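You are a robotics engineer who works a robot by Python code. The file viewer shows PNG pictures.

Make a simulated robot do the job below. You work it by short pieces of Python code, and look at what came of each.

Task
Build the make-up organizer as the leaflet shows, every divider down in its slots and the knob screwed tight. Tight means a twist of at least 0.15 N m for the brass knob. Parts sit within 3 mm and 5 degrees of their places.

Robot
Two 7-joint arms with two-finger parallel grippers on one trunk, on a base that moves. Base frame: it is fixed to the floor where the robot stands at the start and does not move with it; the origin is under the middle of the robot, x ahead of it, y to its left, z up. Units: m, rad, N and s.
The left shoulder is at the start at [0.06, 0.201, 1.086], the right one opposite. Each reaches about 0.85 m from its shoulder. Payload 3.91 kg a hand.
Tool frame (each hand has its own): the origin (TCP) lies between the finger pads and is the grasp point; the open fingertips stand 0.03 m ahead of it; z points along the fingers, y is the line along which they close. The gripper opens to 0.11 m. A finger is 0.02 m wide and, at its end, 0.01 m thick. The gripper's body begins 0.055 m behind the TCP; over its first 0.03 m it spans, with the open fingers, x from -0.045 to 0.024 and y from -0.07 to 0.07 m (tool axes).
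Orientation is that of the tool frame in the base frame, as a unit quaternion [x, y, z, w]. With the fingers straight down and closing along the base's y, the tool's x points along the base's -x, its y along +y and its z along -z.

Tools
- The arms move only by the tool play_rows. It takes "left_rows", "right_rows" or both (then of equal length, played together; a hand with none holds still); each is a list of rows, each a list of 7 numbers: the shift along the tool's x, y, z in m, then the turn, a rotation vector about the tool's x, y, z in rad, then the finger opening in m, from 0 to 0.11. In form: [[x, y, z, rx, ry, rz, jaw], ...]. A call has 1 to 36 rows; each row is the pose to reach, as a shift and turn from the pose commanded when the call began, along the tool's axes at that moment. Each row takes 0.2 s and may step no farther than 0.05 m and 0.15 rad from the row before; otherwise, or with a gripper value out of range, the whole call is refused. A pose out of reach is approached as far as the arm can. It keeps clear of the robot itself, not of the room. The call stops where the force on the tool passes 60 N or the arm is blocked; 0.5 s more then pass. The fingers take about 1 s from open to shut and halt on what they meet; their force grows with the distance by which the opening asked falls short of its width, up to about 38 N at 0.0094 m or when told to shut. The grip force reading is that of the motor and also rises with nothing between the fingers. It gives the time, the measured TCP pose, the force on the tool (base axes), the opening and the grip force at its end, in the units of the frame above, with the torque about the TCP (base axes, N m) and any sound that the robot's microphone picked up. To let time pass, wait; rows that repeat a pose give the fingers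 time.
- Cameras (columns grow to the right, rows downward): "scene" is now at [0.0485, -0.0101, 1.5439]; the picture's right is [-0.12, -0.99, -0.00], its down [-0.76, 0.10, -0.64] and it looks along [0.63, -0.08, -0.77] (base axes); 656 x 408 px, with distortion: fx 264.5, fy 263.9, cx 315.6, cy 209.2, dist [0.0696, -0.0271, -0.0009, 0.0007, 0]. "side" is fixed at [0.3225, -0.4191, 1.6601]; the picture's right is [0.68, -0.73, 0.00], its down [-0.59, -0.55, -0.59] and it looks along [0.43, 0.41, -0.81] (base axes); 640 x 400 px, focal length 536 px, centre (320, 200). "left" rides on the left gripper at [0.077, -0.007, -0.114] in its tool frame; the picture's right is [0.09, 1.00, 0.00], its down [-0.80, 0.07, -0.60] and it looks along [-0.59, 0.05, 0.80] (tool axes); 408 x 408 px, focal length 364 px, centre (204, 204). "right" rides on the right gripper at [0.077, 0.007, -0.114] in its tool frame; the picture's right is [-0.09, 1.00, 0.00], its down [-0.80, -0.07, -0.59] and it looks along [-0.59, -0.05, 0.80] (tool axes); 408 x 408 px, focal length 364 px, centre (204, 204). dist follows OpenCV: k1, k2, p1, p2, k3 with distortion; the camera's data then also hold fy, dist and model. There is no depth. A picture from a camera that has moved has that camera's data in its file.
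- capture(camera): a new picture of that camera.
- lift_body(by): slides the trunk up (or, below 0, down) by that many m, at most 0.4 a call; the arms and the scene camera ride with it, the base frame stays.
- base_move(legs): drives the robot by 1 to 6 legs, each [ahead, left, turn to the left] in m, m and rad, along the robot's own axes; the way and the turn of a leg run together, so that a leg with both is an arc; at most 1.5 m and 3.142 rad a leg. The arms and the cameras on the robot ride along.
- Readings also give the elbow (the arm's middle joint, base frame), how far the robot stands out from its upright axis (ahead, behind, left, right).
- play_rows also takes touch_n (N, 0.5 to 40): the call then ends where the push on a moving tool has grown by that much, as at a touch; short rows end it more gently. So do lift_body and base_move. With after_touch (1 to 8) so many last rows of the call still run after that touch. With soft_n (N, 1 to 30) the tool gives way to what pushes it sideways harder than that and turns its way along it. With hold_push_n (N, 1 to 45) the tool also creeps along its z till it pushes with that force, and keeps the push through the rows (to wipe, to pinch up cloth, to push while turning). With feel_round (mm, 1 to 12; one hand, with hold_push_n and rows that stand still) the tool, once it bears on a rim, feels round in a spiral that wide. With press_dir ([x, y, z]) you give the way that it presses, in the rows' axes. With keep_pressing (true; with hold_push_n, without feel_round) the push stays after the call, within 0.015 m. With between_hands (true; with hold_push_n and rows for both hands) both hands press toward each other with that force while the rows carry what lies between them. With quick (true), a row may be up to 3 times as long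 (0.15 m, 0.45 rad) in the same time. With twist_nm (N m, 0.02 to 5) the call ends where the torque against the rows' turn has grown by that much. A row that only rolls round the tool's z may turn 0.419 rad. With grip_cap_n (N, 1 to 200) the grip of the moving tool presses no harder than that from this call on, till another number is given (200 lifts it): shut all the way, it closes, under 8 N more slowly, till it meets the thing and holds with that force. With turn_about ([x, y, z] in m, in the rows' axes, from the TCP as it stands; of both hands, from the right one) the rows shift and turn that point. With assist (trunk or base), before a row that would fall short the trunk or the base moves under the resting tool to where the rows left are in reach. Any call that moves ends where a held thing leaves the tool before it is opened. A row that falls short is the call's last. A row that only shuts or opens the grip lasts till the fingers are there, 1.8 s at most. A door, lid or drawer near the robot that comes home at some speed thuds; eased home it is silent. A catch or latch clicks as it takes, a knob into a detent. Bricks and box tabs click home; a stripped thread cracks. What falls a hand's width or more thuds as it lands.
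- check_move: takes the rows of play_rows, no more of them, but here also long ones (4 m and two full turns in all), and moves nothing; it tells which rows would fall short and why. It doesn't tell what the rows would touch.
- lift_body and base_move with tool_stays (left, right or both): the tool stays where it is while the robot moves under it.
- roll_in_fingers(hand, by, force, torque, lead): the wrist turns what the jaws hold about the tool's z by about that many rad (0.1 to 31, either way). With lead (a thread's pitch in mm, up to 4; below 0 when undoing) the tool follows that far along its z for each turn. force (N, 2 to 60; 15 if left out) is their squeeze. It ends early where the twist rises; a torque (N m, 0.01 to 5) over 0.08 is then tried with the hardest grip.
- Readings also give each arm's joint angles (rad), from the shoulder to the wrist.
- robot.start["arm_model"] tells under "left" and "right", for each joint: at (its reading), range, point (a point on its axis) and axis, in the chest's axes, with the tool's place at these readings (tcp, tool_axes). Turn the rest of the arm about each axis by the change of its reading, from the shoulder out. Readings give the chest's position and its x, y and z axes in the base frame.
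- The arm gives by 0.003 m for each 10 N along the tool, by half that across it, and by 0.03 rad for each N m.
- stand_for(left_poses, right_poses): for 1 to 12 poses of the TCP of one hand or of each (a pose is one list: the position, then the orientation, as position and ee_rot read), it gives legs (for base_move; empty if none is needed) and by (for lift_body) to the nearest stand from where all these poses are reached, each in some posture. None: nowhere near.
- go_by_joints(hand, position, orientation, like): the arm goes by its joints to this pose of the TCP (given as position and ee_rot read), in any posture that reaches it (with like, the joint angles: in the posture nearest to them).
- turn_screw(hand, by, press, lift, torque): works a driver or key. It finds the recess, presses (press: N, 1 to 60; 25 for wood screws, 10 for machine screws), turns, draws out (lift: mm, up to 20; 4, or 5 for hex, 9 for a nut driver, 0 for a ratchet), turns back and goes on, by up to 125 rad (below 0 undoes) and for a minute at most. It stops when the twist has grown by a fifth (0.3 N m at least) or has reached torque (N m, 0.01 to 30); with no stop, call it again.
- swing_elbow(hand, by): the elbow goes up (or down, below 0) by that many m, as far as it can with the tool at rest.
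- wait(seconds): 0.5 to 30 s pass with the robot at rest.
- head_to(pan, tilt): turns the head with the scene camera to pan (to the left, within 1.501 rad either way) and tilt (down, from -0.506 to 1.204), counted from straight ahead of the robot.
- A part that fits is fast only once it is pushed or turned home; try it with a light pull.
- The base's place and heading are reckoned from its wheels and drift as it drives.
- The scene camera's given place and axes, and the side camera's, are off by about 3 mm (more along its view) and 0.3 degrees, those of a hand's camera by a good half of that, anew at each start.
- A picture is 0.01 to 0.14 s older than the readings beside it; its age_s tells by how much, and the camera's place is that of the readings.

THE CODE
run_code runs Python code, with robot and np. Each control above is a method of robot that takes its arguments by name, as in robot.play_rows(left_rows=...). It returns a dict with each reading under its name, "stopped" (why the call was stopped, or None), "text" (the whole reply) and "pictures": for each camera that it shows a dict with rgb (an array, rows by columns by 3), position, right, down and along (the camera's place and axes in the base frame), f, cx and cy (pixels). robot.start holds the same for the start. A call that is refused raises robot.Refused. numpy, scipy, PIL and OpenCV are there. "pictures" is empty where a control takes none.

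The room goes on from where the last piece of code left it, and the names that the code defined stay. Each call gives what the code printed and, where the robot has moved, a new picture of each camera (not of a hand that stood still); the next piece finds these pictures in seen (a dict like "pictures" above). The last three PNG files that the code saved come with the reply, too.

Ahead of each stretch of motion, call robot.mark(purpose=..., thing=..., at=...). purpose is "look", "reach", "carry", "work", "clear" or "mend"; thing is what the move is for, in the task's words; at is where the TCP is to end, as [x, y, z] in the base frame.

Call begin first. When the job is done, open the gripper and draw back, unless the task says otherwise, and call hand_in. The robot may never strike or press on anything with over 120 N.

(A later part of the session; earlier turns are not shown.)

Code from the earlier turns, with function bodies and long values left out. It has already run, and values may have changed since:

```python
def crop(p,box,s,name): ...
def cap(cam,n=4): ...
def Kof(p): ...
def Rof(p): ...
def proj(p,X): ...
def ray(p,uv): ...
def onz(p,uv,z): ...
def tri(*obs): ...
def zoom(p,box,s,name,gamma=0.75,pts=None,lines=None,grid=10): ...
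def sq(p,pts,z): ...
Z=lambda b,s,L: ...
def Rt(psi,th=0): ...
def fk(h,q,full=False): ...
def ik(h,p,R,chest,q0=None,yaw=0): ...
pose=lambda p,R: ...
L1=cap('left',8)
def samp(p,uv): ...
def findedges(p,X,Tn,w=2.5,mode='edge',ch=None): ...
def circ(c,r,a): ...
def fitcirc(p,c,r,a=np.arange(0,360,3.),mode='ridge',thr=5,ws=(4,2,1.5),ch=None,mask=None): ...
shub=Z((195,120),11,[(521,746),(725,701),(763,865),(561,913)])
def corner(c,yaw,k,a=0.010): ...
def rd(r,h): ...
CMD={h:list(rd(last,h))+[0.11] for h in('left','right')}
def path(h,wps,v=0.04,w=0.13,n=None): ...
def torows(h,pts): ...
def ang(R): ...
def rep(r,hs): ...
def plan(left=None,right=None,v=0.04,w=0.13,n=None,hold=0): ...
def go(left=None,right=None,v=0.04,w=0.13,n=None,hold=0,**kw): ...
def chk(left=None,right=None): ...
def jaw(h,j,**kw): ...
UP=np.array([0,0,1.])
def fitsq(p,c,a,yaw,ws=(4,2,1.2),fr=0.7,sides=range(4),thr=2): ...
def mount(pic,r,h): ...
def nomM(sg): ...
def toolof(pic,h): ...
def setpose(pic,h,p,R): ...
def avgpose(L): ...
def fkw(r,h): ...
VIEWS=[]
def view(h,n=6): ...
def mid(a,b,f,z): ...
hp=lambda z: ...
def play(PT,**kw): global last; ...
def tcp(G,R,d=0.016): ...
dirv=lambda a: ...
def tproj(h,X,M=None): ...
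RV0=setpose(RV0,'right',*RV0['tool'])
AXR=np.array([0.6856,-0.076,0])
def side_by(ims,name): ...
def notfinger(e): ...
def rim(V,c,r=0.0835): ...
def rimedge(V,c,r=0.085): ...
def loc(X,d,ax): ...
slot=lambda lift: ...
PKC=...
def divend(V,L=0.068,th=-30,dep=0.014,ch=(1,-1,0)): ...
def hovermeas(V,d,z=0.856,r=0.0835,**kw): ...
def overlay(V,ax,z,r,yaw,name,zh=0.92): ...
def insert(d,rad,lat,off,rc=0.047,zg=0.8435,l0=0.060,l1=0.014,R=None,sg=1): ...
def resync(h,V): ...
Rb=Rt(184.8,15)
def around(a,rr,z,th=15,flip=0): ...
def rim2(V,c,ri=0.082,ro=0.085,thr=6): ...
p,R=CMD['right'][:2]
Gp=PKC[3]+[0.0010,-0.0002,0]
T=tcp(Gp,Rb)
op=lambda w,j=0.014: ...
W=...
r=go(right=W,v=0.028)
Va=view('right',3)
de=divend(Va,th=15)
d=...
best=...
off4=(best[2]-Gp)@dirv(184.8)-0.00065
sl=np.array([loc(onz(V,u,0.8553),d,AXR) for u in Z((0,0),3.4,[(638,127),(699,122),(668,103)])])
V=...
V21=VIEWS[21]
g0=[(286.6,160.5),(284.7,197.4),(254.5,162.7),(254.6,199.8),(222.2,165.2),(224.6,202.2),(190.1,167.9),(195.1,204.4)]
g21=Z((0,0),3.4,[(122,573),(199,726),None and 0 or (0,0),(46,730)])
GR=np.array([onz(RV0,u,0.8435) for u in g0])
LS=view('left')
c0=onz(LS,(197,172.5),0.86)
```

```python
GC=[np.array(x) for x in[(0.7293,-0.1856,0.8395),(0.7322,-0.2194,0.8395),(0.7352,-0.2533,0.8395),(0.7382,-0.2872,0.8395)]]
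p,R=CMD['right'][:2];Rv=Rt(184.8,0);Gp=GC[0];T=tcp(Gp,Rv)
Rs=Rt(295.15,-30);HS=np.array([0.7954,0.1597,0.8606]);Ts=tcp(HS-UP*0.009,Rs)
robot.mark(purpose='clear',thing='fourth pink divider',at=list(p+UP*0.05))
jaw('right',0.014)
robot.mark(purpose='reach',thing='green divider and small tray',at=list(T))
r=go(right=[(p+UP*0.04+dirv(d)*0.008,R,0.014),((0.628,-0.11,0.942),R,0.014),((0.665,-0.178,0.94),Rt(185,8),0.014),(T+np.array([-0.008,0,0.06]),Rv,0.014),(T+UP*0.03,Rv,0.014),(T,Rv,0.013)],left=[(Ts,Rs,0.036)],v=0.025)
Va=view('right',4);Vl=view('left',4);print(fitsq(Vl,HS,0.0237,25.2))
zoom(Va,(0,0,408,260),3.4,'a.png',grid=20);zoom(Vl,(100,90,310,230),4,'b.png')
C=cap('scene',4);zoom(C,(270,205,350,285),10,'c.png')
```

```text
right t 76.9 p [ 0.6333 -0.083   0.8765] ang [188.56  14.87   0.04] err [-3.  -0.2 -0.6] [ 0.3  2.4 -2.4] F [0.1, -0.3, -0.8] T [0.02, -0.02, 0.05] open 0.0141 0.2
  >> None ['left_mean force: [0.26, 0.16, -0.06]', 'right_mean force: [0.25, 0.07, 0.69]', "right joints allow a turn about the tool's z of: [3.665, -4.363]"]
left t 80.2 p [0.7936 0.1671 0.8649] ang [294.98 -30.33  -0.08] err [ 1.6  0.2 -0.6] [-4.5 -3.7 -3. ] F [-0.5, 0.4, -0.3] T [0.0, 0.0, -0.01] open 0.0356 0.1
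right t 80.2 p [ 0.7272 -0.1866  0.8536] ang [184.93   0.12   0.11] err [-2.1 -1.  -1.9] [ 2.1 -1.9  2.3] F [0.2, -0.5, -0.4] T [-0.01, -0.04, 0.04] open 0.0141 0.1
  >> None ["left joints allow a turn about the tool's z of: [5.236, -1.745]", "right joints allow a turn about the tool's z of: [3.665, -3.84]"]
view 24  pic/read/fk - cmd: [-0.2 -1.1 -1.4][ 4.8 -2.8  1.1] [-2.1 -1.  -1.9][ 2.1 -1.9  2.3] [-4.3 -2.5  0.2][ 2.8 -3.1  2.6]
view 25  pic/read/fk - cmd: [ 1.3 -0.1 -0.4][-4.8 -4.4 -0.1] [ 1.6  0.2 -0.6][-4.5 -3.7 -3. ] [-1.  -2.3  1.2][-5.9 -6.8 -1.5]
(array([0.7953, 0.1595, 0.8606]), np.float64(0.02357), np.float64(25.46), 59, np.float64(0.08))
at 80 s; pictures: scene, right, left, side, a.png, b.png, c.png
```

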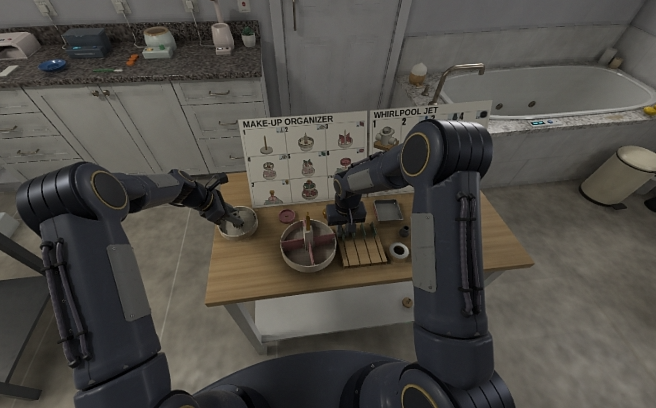

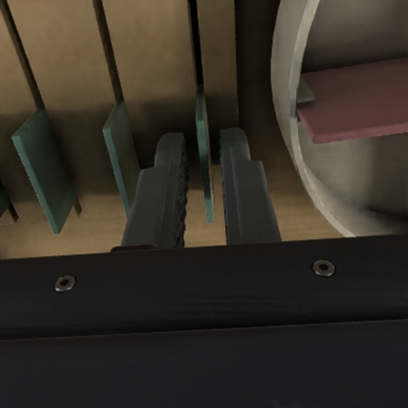

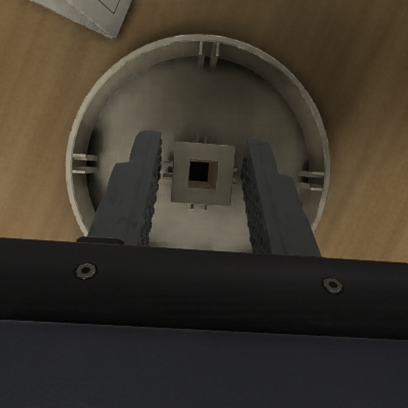

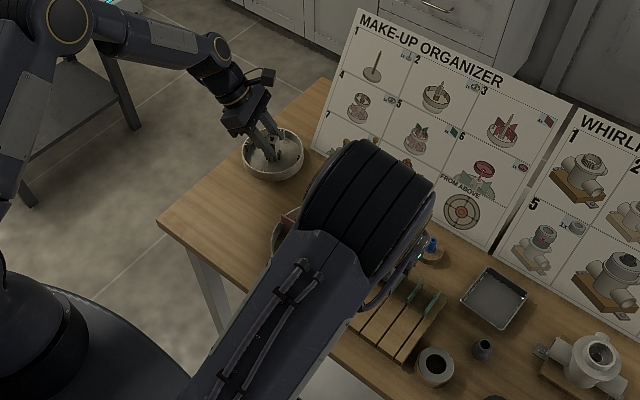

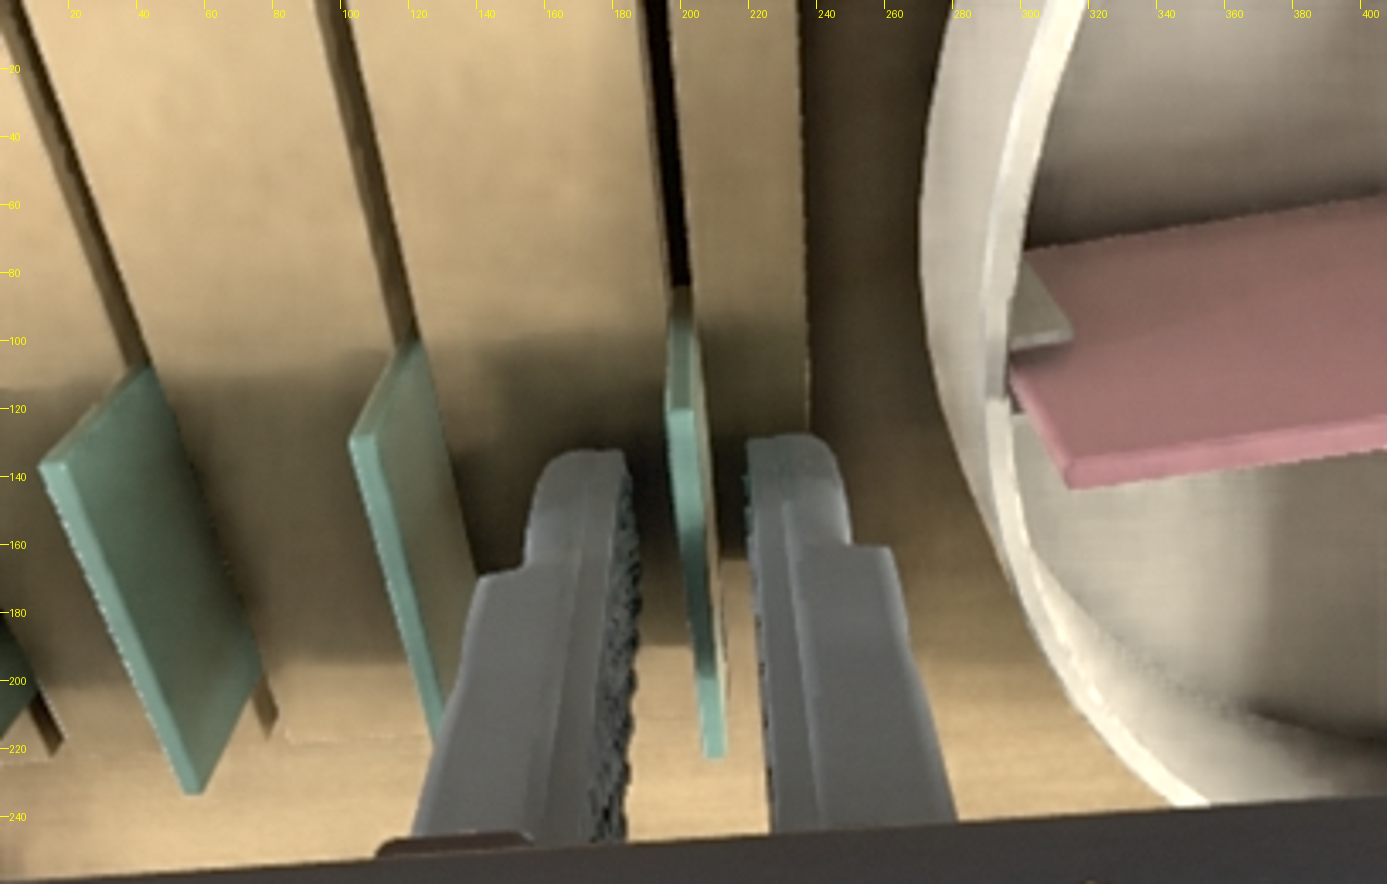

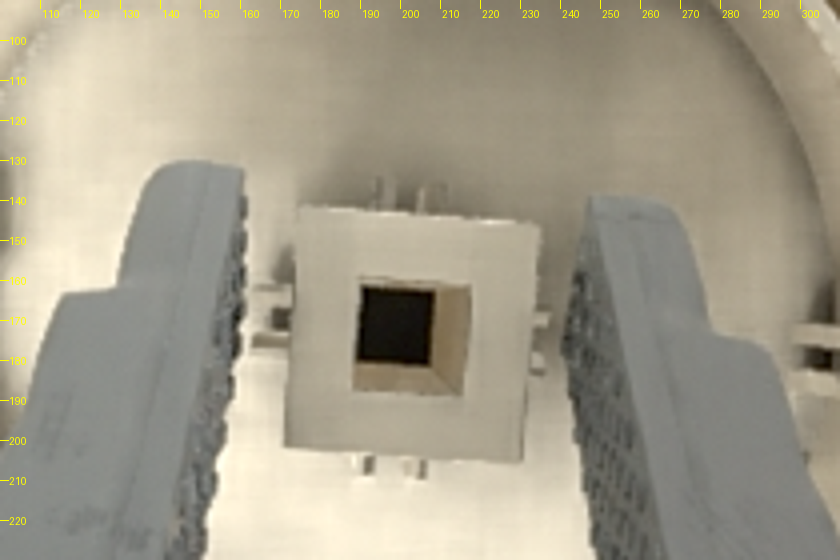

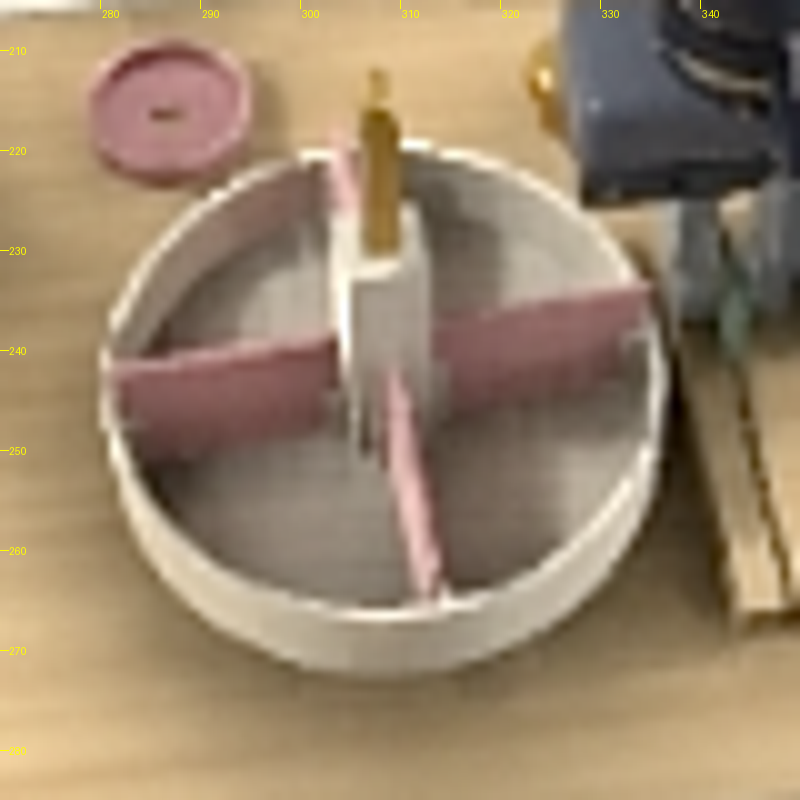

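```python
for z in(0.8455,0.8465,0.8475):
    a,b=onz(Va,(200,120.3),z),onz(Va,(209.8,222.8),z);a3,b3=onz(Va,(15.6,136),z),onz(Va,(56.8,233.4),z);print(z,(a+b)/2,np.linalg.norm(a-b),(a3+b3)/2,np.linalg.norm(a3-b3),np.linalg.norm(a+b-a3-b3)/4,onz(Va,(105.3,128.6),z))
VG1=Va
play({h:[(CMD[h][0],CMD[h][1],0.0)] for h in('left','right')})
Vl=view('left',4);hb=fitsq(Vl,HS,0.0237,25.2);print(hb)
p,R=CMD['left'][:2];hub_t=R.T@(hb[0]-p)
Rp=Rt(278.8,-30);ax=np.array([0.6850,-0.0772,0]);hp=lambda z:ax+UP*z-Rp@hub_t
top=hp(0.8606+0.213)
robot.mark(purpose='carry',thing='small tray',at=list(hp(0.981)))
r=go(left=[(p+UP*0.05,R,0),(mid(p,top,0.2,p[2]+0.16),Rt(291,-30),0),(mid(p,top,0.6,p[2]+0.224),Rt(284,-30),0),(top,Rp,0)],right=[(T+UP*0.04,Rv,0),(T+np.array([0.003,-0.008,0.075]),Rv,0),(T+np.array([0.008,-0.045,0.16]),Rt(186,0),0)],v=0.033)
V=view('left');zoom(V,(165,135,245,215),13,'a.png',grid=5)
```

```text
0.8455 [ 0.7298 -0.1848  0.8455] 0.04757753997445549 [ 0.7357 -0.2528  0.8455] 0.04752571925451487 0.034121062008703254 [ 0.7092 -0.2211  0.8455]
0.8465 [ 0.7292 -0.1848  0.8465] 0.047189134727892136 [ 0.735  -0.2522  0.8465] 0.04713773705293279 0.03384251041672081 [ 0.7087 -0.2208  0.8465]
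0.8475 [ 0.7286 -0.1848  0.8475] 0.04680072948132889 [ 0.7343 -0.2517  0.8475] 0.04674975485135072 0.03356395882473838 [ 0.7083 -0.2205  0.8475]
left t 81.0 p [0.7937 0.1672 0.8649] ang [294.98 -30.33  -0.08] err [ 1.7  0.3 -0.6] [-4.5 -3.7 -3. ] F [0.4, 0.2, -0.3] T [-0.05, -0.01, -0.01] open 0.0236 38.0
right t 81.0 p [ 0.7272 -0.1861  0.8539] ang [184.93   0.     0.11] err [-2.1 -0.5 -1.6] [2.  0.1 2.3] F [0.0, -0.2, -0.8] T [-0.01, 0.0, 0.0] open 0.0019 37.5
  >> None ['left_mean force: [0.03, 0.17, -0.17]', 'right_mean force: [0.22, -0.24, -0.09]', "left joints allow a turn about the tool's z of: [5.236, -1.745]", "right joints allow a turn about the tool's z of: [3.665, -3.84]"]
view 26  pic/read/fk - cmd: [ 1.3  0.1 -0.3][-5.2 -3.4 -0.1] [ 1.7  0.3 -0.6][-4.5 -3.7 -3. ] [-1.  -2.3  1.4][-5.9 -6.2 -2.9]
(array([0.7953, 0.1595, 0.8606]), np.float64(0.0235), np.float64(25.32), 59, np.float64(0.088))
left t 85.0 p [ 0.6843 -0.0696  1.0787] ang [278.66 -29.75  -0.05] err [ 0.3 -0.5  0.2] [ 4.4 -0.2 -2.5] F [-0.4, -1.1, -1.0] T [0.0, -0.01, 0.01] open 0.0236 38.1
right t 85.0 p [ 0.7357 -0.2309  1.0159] ang [185.96  -0.13  -0.22] err [-1.6 -0.3  0.4] [-4.1  1.8 -0.7] F [-0.3, 0.1, 0.1] T [0.01, -0.02, 0.0] open 0.0019 38.0
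  >> None ["left joints allow a turn about the tool's z of: [5.76, -1.571]", "right joints allow a turn about the tool's z of: [3.665, -3.491]"]
view 27  pic/read/fk - cmd: [-0.3 -0.2  0.2][ 1.8  1.1 -2.9] [ 0.3 -0.5  0.2][ 4.4 -0.2 -2.5] [-2.  -0.9  1.5][ 0.8 -2.8 -3.6]
at 85 s; pictures: scene, right, left, side, a.png
```

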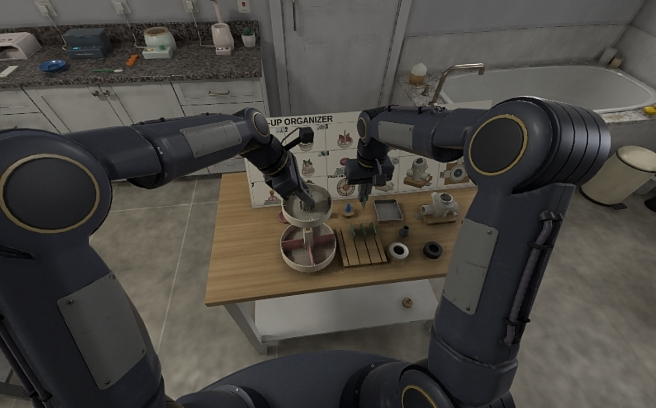

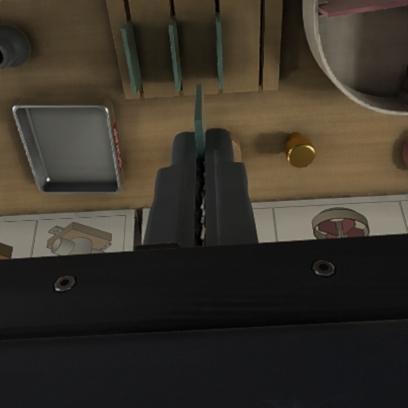

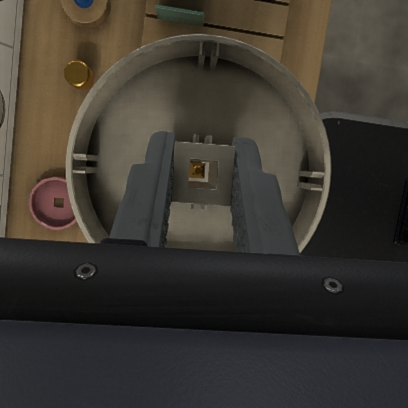

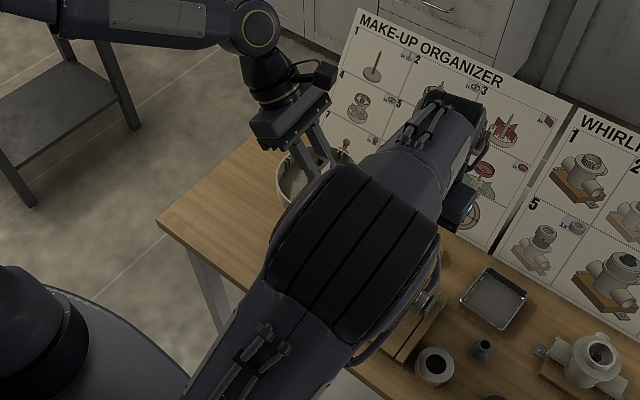

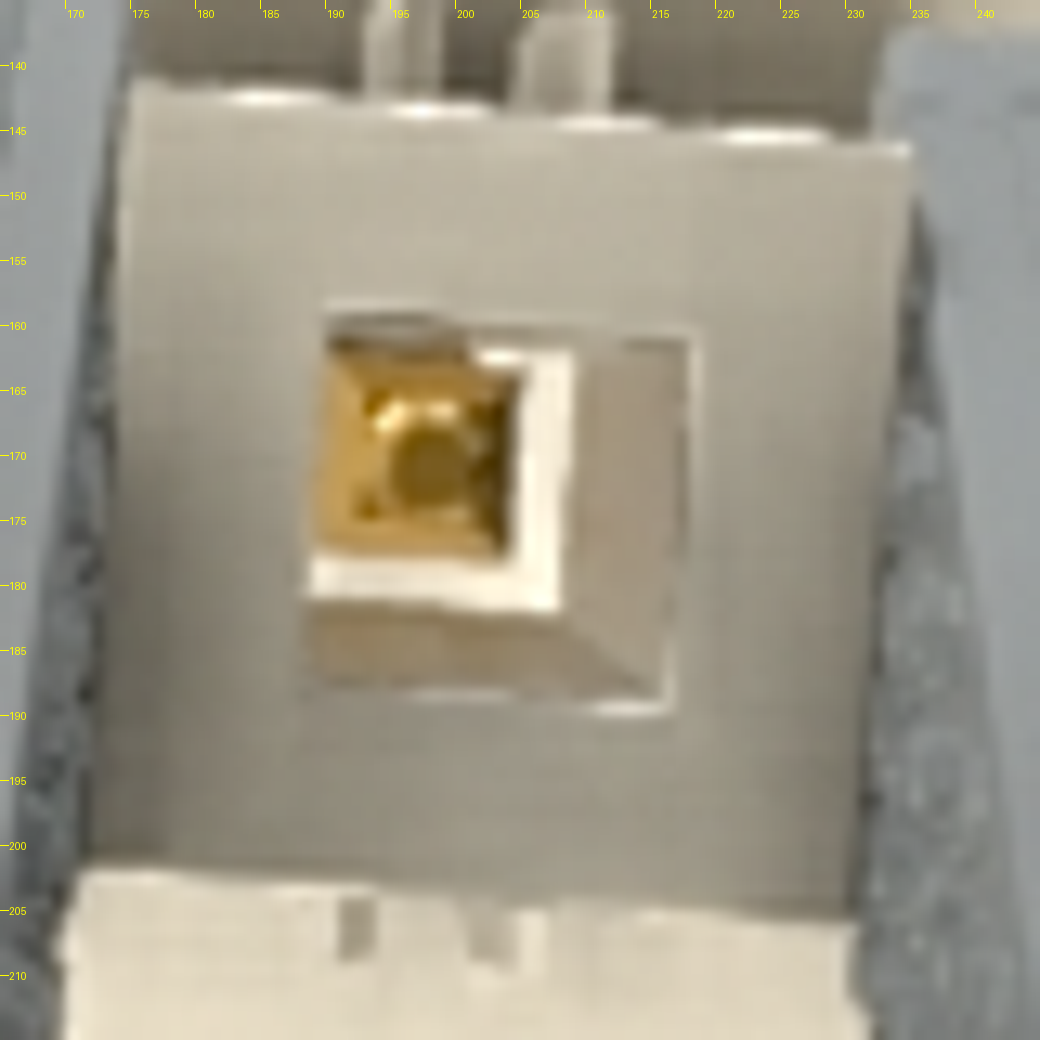

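```python
tip=onz(V,(198.0,171.0),0.997);hbm=onz(V,(198.9,171.4),1.013);print(tip,hbm,tip-hbm)
VRw=view('right')
dl=(tip-hbm)*[1,1,0];assert np.linalg.norm(dl)<0.0015
ax=ax+dl
r=go(left=[(hp(1.064),Rp,0),(hp(0.974),Rp,0)],v=0.006,touch_n=6)
print('hub top z',CMD['left'][0][2]-hp(0)[2])
V=view('left',4);zoom(V,(130,110,290,250),7,'a.png')
```

```text
[ 0.6846 -0.0766  0.997 ] [ 0.6846 -0.0768  1.013 ] [ 0.      0.0002 -0.016 ]
view 28  pic/read/fk - cmd: [-0.9 -1.1 -1.7][-3.3  0.  -0.4] [-1.6 -0.3  0.4][-4.1  1.8 -0.7] [-4.5 -1.8  0.3][-3.8 -0.1 -2.9]
left t 89.8 p [ 0.6842 -0.069   0.9853] ang [278.66 -29.75  -0.05] err [ 0.2 -0.1  6.4] [ 4.4 -0.2 -2.5] F [-0.7, -0.3, -0.8] T [-0.04, 0.03, -0.01] open 0.0236 38.2
  >> stopped in row 20 (left hand): the force on the tool changed by as much as was asked; the commanded pose now lies on the row's line, as far along as the tool got ["left joints allow a turn about the tool's z of: [5.76, -1.745]", "stopped in row 20 (left hand): the force on the tool changed by as much as was asked; the commanded pose now lies on the row's line, as far along as the tool got"]
hub top z 0.980443593539449
view 29  pic/read/fk - cmd: [-0.1 -0.2  0.1][ 0.9  1.6 -1.1] [ 0.2 -0.1  0. ][ 4.4 -0.2 -2.5] [-1.7 -0.3  0.8][ 1.1 -1.6 -2.1]
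at 90 s; pictures: scene, left, side, a.png
```

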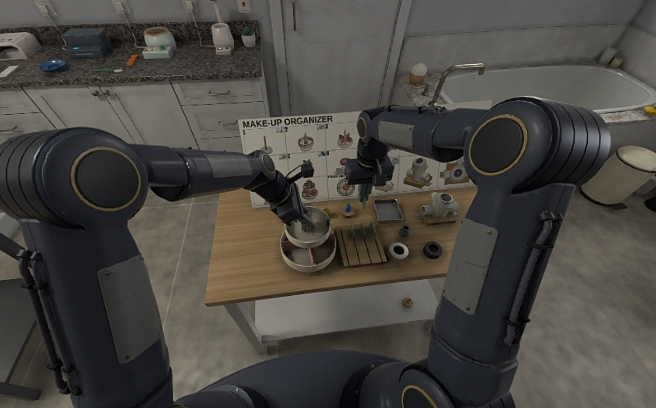

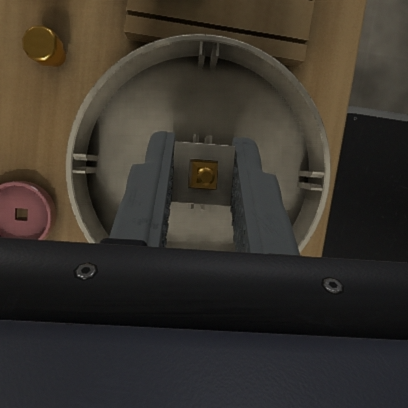

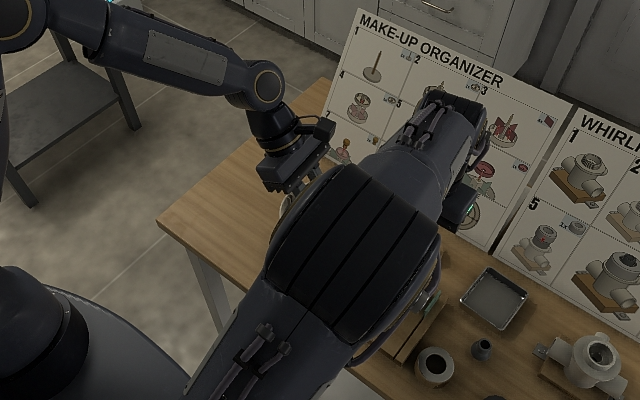

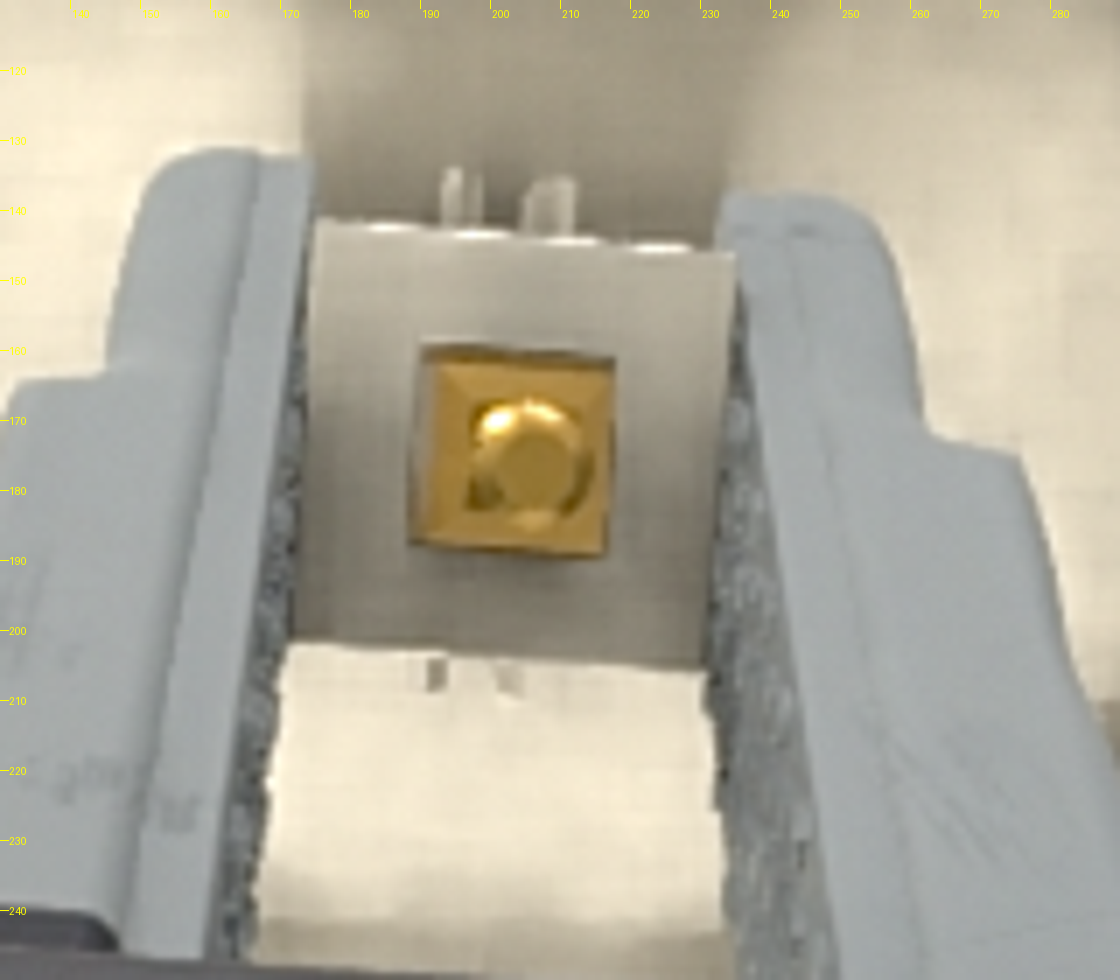

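```python
p,R=CMD['left'][:2];Rdish=Rt(279.5,0);WL=np.array([0.80,0.17,1.0])
robot.mark(purpose='clear',thing='small tray',at=list(WL))
jaw('left',0.04)
d=8.7;Rd=Rt(188.7,0);RC=0.0363;ZG=0.8395
H=tcp(AXR+dirv(d)*(RC+0.003)+UP*(ZG+0.119+0.038),Rd)
robot.mark(purpose='carry',thing='first green divider',at=list(H-UP*0.038))
pr,Rr_=CMD['right'][:2]
PL=path('left',[(p-R[:,2]*0.055,R,0.04),(p+np.array([0.01,0.11,0.075]),Rt(279,-22),0.055),(WL,Rdish,0.07)],v=0.03)
PR=path('right',[(H+np.array([0.014,-0.05,0.012]),Rd,0),(H,Rd,0)],v=0.025)
N=len(PL)+3
play({'left':PL+[PL[-1]]*3,'right':[tuple(CMD['right'])]*(N-len(PR))+PR})
V=view('right');o=rim2(V,AXR+UP*0.948,0.0603,0.0632);print([(loc(x[0],d,AXR),round(x[1],5),len(x[2]),round(x[3],2)) for x in o])
overlay(V,AXR,0.948,0.0618,8.7,'a.png',zh=0.98)
```

```text
left t 90.3 p [ 0.6859 -0.0679  0.9847] ang [278.66 -29.75  -0.05] err [ 1.9  1.  -0.6] [ 4.4 -0.2 -2.5] F [-0.7, 0.5, -0.7] T [0.01, -0.01, 0.0] open 0.0396 0.0
  >> None ['left_mean force: [-0.04, 0.04, -0.06]', 'right_mean force: [0.05, 0.43, -0.14]', "left joints allow a turn about the tool's z of: [5.76, -1.745]"]
left t 94.6 p [0.7999 0.1704 0.9985] ang [279.66  -0.07   0.09] err [-0.1  0.4 -1.5] [-1.5  1.3  2.7] F [0.3, -0.3, -0.3] T [-0.01, 0.03, 0.01] open 0.0687 0.0
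right t 94.6 p [ 0.7223 -0.0704  1.0118] ang [188.61  -0.26  -0.44] err [-2.1 -0.3 -0.7] [-8.3  3.4 -1.7] F [-0.1, 1.0, -0.6] T [-0.01, -0.01, 0.0] open 0.0019 38.1
  >> None ["left joints allow a turn about the tool's z of: [5.061, -1.571]", "right joints allow a turn about the tool's z of: [3.316, -3.84]"]
view 30  pic/read/fk - cmd: [-0.3 -0.3 -0.4][-6.8  2.9 -1.1] [-2.1 -0.3 -0.7][-8.3  3.4 -1.7] [-5.  -1.2  1.2][-5.6  0.3 -0.1]
[(array([2.7 , 0.17]), np.float64(0.06027), 80, np.float64(0.08)), (array([2.34, 0.14]), np.float64(0.06281), 118, np.float64(0.08))]
at 95 s; pictures: scene, right, left, side, a.png
```

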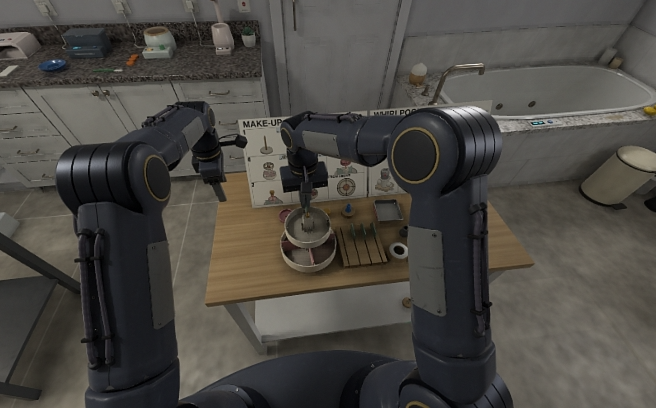

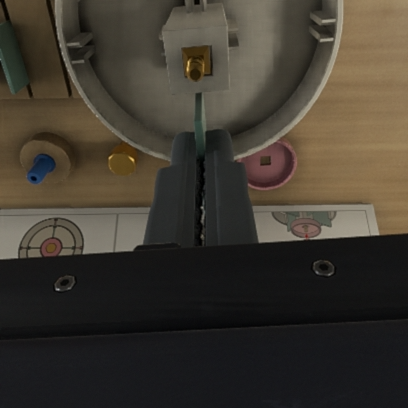

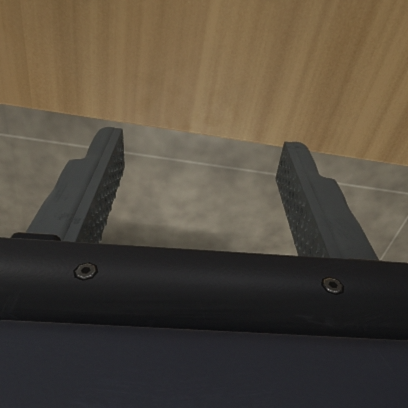

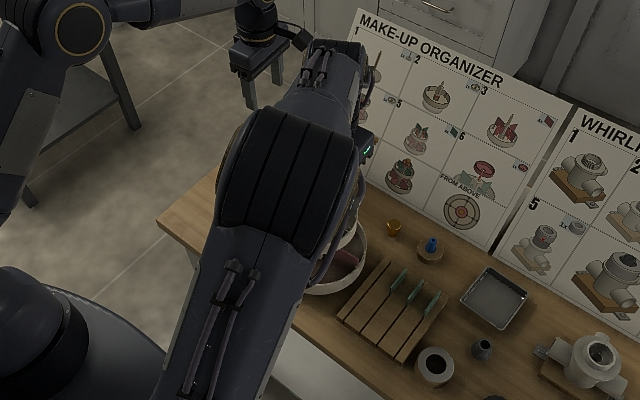

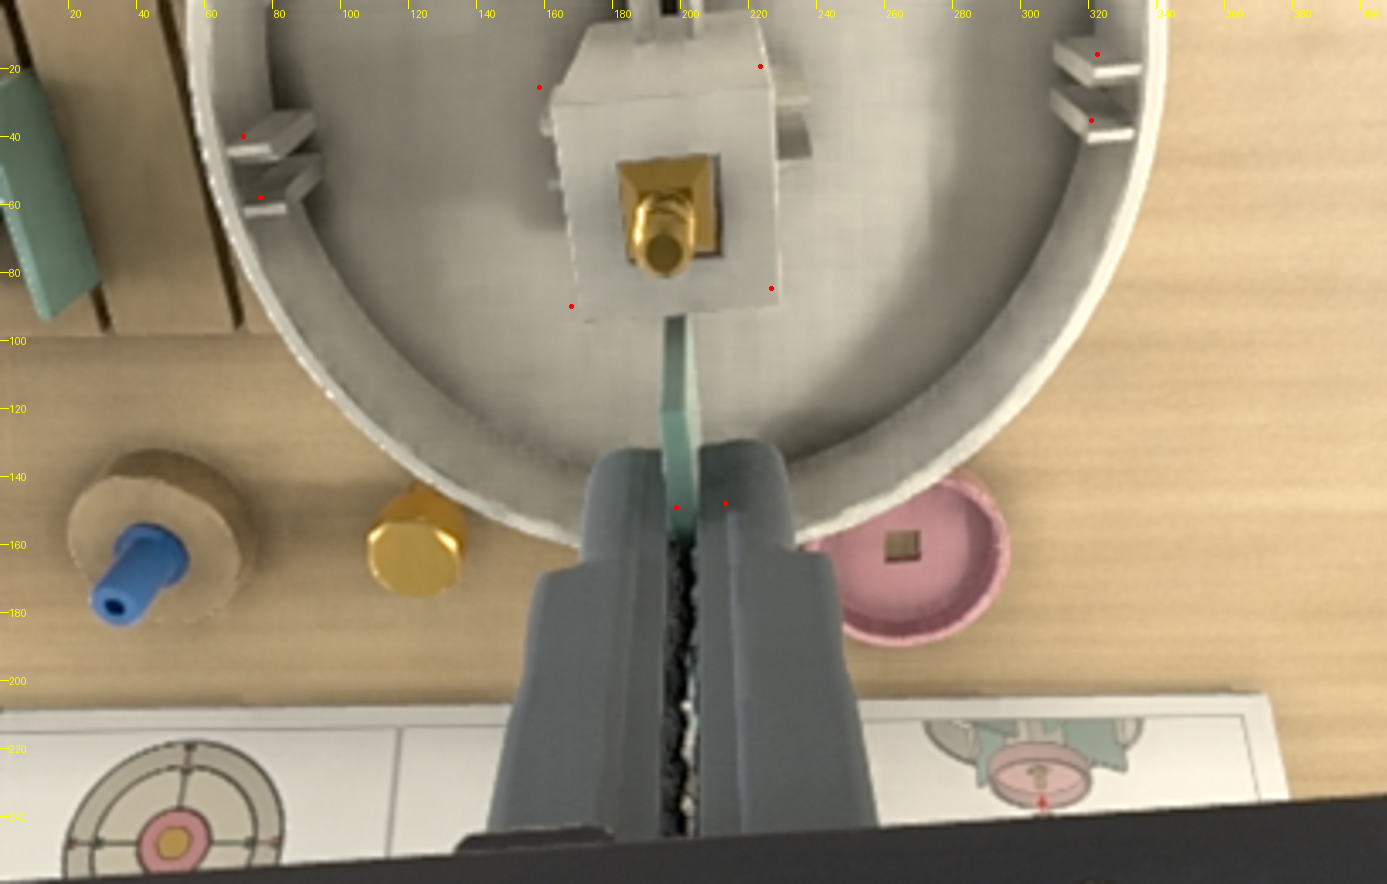

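```python
hpx=[(162.5,30.6),(227.3,24.7),(229.3,89.3),(170.5,94.5)]
for z in(0.978,0.98,0.982):
    s=sq(V,hpx,z);f=fitsq(V,s[0],0.0237,8.7,ws=(2,1.5,1.2));print(z,loc(s[0],d,AXR),s[1],s[2],loc(f[0],d,AXR),f[1:])
for z in(0.946,0.948):
    print(z,[loc(onz(V,u,z),d,AXR) for u in Z((0,0),3.4,[(250,151),(265,210),(1118,70),(1110,135)])],[(loc(x[0],d,AXR),round(x[1],5)) for x in rim2(V,onz(V,proj(V,o[1][0])[0],z),0.0603,0.063)])
zt=CMD['right'][0][2]-0.010
for dz in(0,0.0007):print(loc(onz(V,(198,121),zt+dz),d,AXR))
for z in(0.946,0.948):print('left view',[(x[0],round(x[1],5),round(x[3],2)) for x in rim2(VIEWS[29],(0.685,-0.077,z),0.0603,0.0632)])
zoom(V,(150,10,250,170),8,'a.png')
```

```text
0.978 [2.32 0.92] [0.0241 0.0241 0.0242 0.0242] 8.176108402872833 [2.72 0.74] (np.float64(0.02395), np.float64(8.88), 52, np.float64(0.07))
0.98 [1.79 1.  ] [0.0238 0.0237 0.0238 0.0239] 8.176108402872735 [2.18 0.83] (np.float64(0.02362), np.float64(8.87), 52, np.float64(0.071))
0.982 [1.26 1.08] [0.0234 0.0234 0.0235 0.0235] 8.176108402872686 [1.65 0.91] (np.float64(0.02331), np.float64(8.92), 52, np.float64(0.069))
0.946 [array([ -1.67, -56.66]), array([  6.07, -56.89]), array([-1.5 , 59.68]), array([ 6.46, 59.53])] [(array([ 3.4, -0.6]), np.float64(0.06023)), (array([2.77, 0.07]), np.float64(0.06353))]
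0.948 [array([ -2.06, -55.95]), array([  5.59, -56.17]), array([-1.9 , 59.09]), array([ 5.98, 58.94])] [(array([2.88, 0.36]), np.float64(0.06038)), (array([2.33, 0.15]), np.float64(0.06282))]
[16.3   0.12]
[16.    0.16]
left view [(array([ 0.6847, -0.0765,  0.946 ]), np.float64(0.06089), np.float64(0.06)), (array([ 0.6848, -0.0767,  0.946 ]), np.float64(0.06384), np.float64(0.09))]
left view [(array([ 0.6848, -0.0764,  0.948 ]), np.float64(0.0603), np.float64(0.11)), (array([ 0.6849, -0.0768,  0.948 ]), np.float64(0.06312), np.float64(0.09))]
at 95 s; pictures: a.png
```

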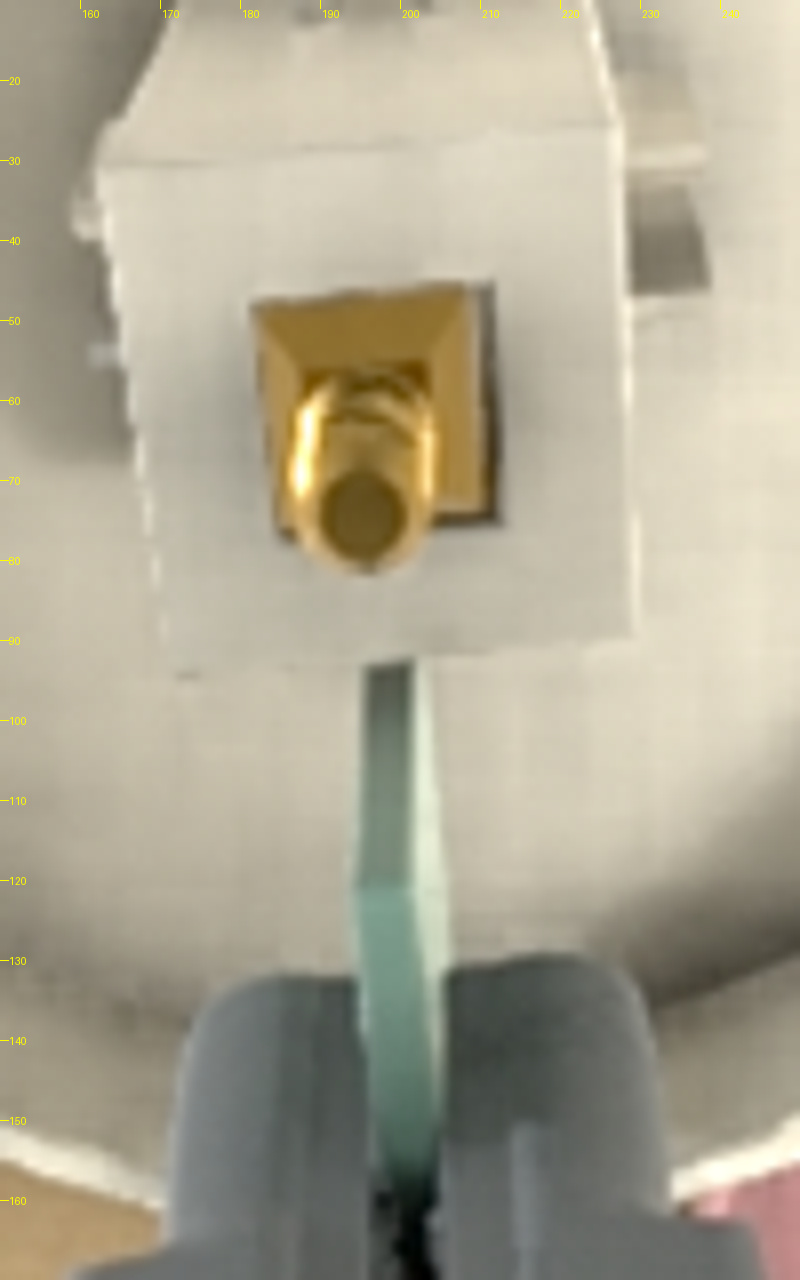

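```python
RC=0.0362
lift=insert(d,2.25,0.45,-0.0006,rc=RC,zg=ZG,l0=0.152,l1=0.114)
V=view('right',3);zoom(V,(0,0,408,260),3,'a.png',grid=20)
```

```text
right t 97.3 p [ 0.7225 -0.0704  0.9736] ang [188.61  -0.26  -0.44] err [-0.4 -0.6  4.1] [-8.3  3.4 -1.7] F [0.0, 0.0, 1.4] T [0.02, -0.04, 0.01] open 0.0019 37.2
  >> stopped in row 10 (right hand): the force on the tool changed by as much as was asked; the commanded pose now lies on the row's line, as far along as the tool got ["right joints allow a turn about the tool's z of: [3.316, -3.84]", "stopped in row 10 (right hand): the force on the tool changed by as much as was asked; the commanded pose now lies on the row's line, as far along as the tool got"]
lift 0.11809999999999998
view 31  pic/read/fk - cmd: [-1.8 -0.4 -0.6][-4.   3.6 -0.2] [-0.4 -0.6  0. ][-8.3  3.4 -1.7] [-4.8 -1.9  0.9][-5.3  0.7  0.2]
at 97 s; pictures: scene, right, side, a.png
```

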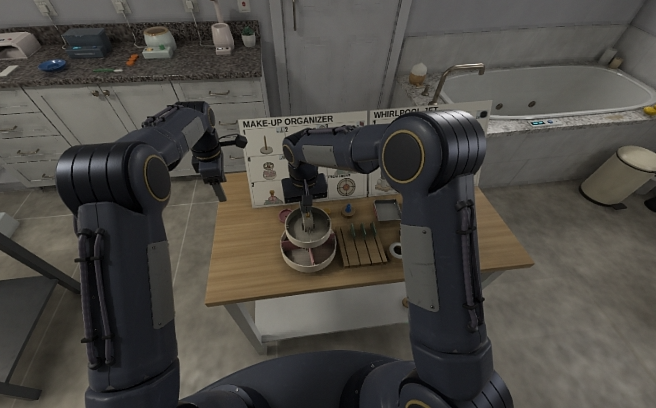

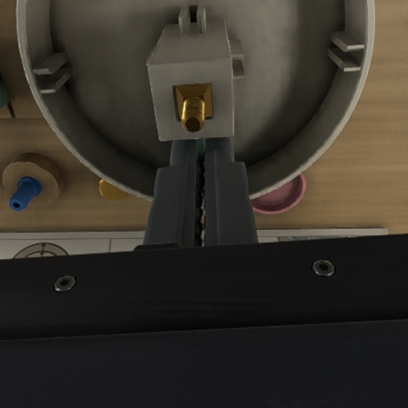

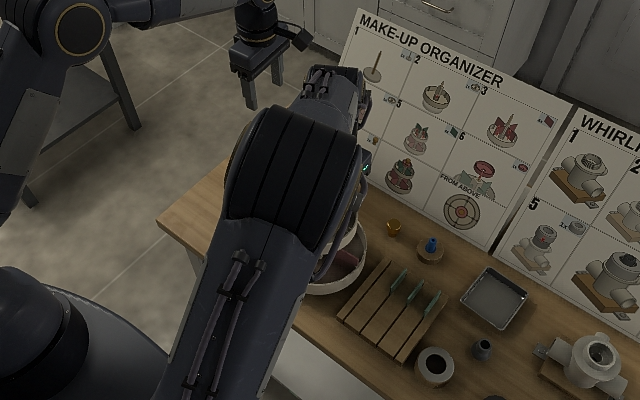

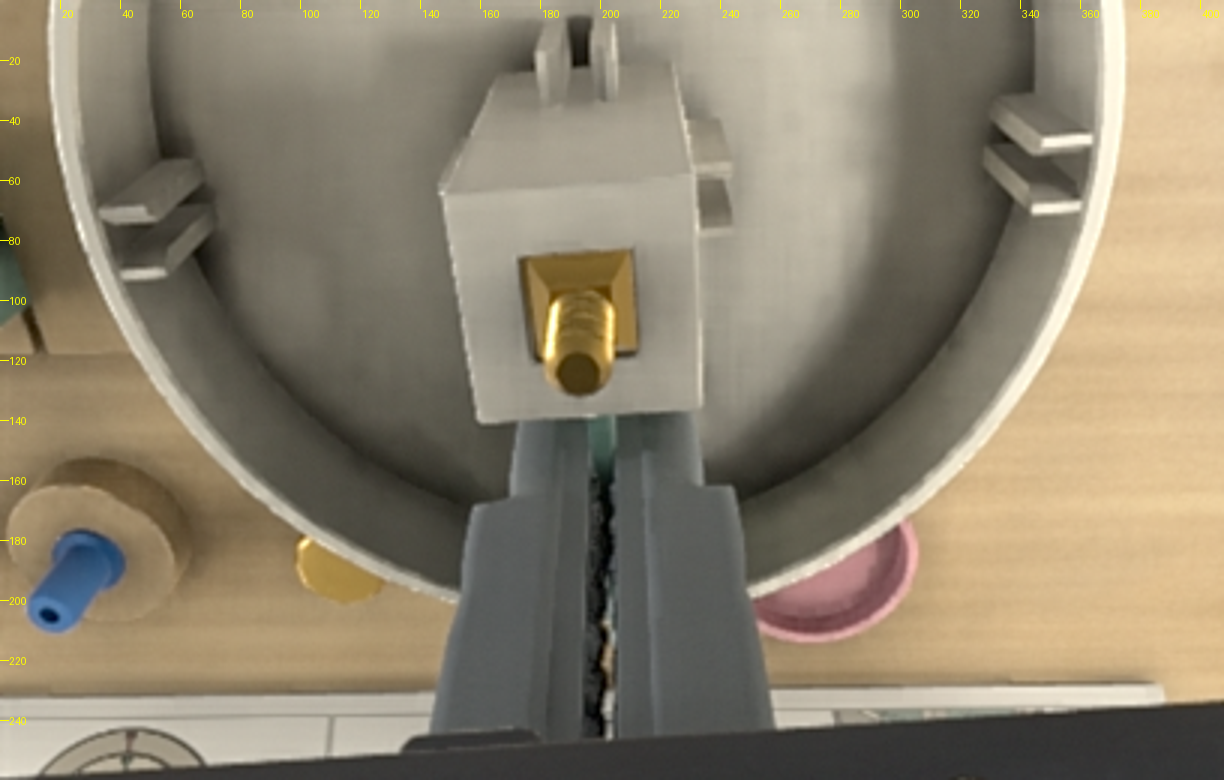

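```python
resync('right',V)
GC=[np.array(x) for x in[(0.7296,-0.1850,0.8395),(0.7326,-0.2190,0.8395),(0.7355,-0.2528,0.8395),(0.7384,-0.2867,0.8395)]]
p,R=CMD['right'][:2];Gp=GC[1];T=tcp(Gp,Rv)
robot.mark(purpose='clear',thing='first green divider',at=list(p+UP*0.035))
jaw('right',0.014)
robot.mark(purpose='reach',thing='second green divider',at=list(T))
r=go(right=[(p+UP*0.03,R,0.014),(p+np.array([0.008,-0.045,0.042]),R,0.014),(T+np.array([0,0.02,0.14]),Rv,0.014),(T+UP*0.08,Rv,0.014),(T+UP*0.03,Rv,0.014),(T,Rv,0.014)],v=0.027)
Va=view('right',4);zoom(Va,(150,60,270,240),6,'b.png')
def gend(V):
    p,R=V['tool'];G=p+0.016*R[:,2];x0=R[:,0];y=R[:,1];out=[]
    for s in(1,-1):
        E=G+UP*0.006+s*x0*0.02375
        e,n,g=findedges(V,E+np.linspace(-.0005,.0005,3)[:,None]*y,y,w=5);out.append((round(np.median([(onz(V,u,E[2])-E)@x0 for u in e])*1e3,2),np.round(np.median(e,0),1),round(g.mean(),1)))
    return out
ge=gend(Va);print(ge)
if not r['stopped'] and abs(ge[1][0])<2.5 and np.linalg.norm(r['right_wrist_force'])<3:
    jaw('right',0.0);d=98.7;Rd=Rt(d,0)
    H=tcp(AXR+dirv(d)*(RC+0.004)+np.array([0.0015,0,0])+UP*(ZG+0.157),Rd)
    robot.mark(purpose='carry',thing='second green divider',at=list(H-UP*0.039))
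    go(right=[(T+UP*0.05,Rv,0),(T+UP*0.13,Rt(180,0),0),((0.72,-0.175,T[2]+0.205),Rt(155,0),0),((0.695,-0.08,T[2]+0.218),Rt(115,0),0),(H+dirv(d)*0.002+UP*0.045,Rd,0),(H+dirv(d)*0.001+UP*0.02,Rd,0),(H,Rd,0)],v=0.03)
    V=view('right');o=rim2(V,AXR+[0.001,0,0.948],0.0603,0.0632);print([(loc(x[0],d,AXR),round(x[1],5),len(x[2]),round(x[3],2)) for x in o],gend(V))
    overlay(V,AXR,0.948,0.0618,8.7,'a.png',zh=0.98)
```

```text
right t 98.1 p [ 0.7223 -0.0712  0.9715] ang [188.61  -0.26  -0.44] err [-0.6 -1.4 -1.8] [-8.3  3.4 -1.7] F [0.4, -0.3, 0.3] T [-0.02, 0.02, 0.01] open 0.0138 0.1
  >> None ['left_mean force: [-0.12, -0.1, 0.03]', 'right_mean force: [-0.22, 0.28, 0.38]', "right joints allow a turn about the tool's z of: [3.316, -3.84]"]
right t 101.8 p [ 0.7312 -0.2205  0.8567] ang [185.16  -0.11   0.01] err [-1.4 -1.5  1.2] [-0.1  2.   6.3] F [0.2, -0.6, 0.7] T [0.03, -0.01, 0.01] open 0.0138 0.0
  >> None ["right joints allow a turn about the tool's z of: [3.665, -3.665]"]
view 32  pic/read/fk - cmd: [ 0.2 -2.8 -1. ][-2.9  1.1  4.9] [-1.4 -1.5  1.2][-0.1  2.   6.3] [-5.7 -3.8  1. ][-4.4  2.7  4.7]
[(np.float64(0.45), array([197.4, 117.7]), np.float64(9.4)), (np.float64(-0.22), array([208.2, 222.2]), np.float64(8.7))]
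right t 103.0 p [ 0.7318 -0.2207  0.8562] ang [184.59  -0.23  -0.11] err [-0.8 -1.7  0.7] [-2.2  3.9 -3.7] F [0.3, 0.6, 0.4] T [0.04, -0.02, 0.03] open 0.0017 37.7
  >> None ['left_mean force: [-0.16, 0.01, 0.14]', 'right_mean force: [0.13, 0.27, 0.0]', "right joints allow a turn about the tool's z of: [3.665, -3.665]"]
right t 107.4 p [ 0.6783 -0.0363  1.012 ] ang [98.67 -0.07  0.09] err [-2.7 -0.  -0.5] [ 1.5 -1.3 -0.5] F [0.6, -0.7, 0.4] T [0.02, -0.01, 0.0] open 0.0017 38.3
  >> None ["right joints allow a turn about the tool's z of: [1.745, -5.585]"]
view 33  pic/read/fk - cmd: [-1.8  1.5 -0.8][-0.8 -1.6 -1.4] [-2.7 -0.  -0.5][ 1.5 -1.3 -0.5] [-5.3 -0.2  0.9][ 0.5 -4.9 -1.3]
[(array([-0.83, -2.19]), np.float64(0.06106), 244, np.float64(0.1)), (array([-0.37, -0.75]), np.float64(0.06252), 198, np.float64(0.19))] [(np.float64(-0.0), array([197.5, 119.1]), np.float64(43.6)), (np.float64(-1.29), array([208. , 224.2]), np.float64(1.6))]
at 107 s; pictures: scene, right, side, b.png, a.png
```

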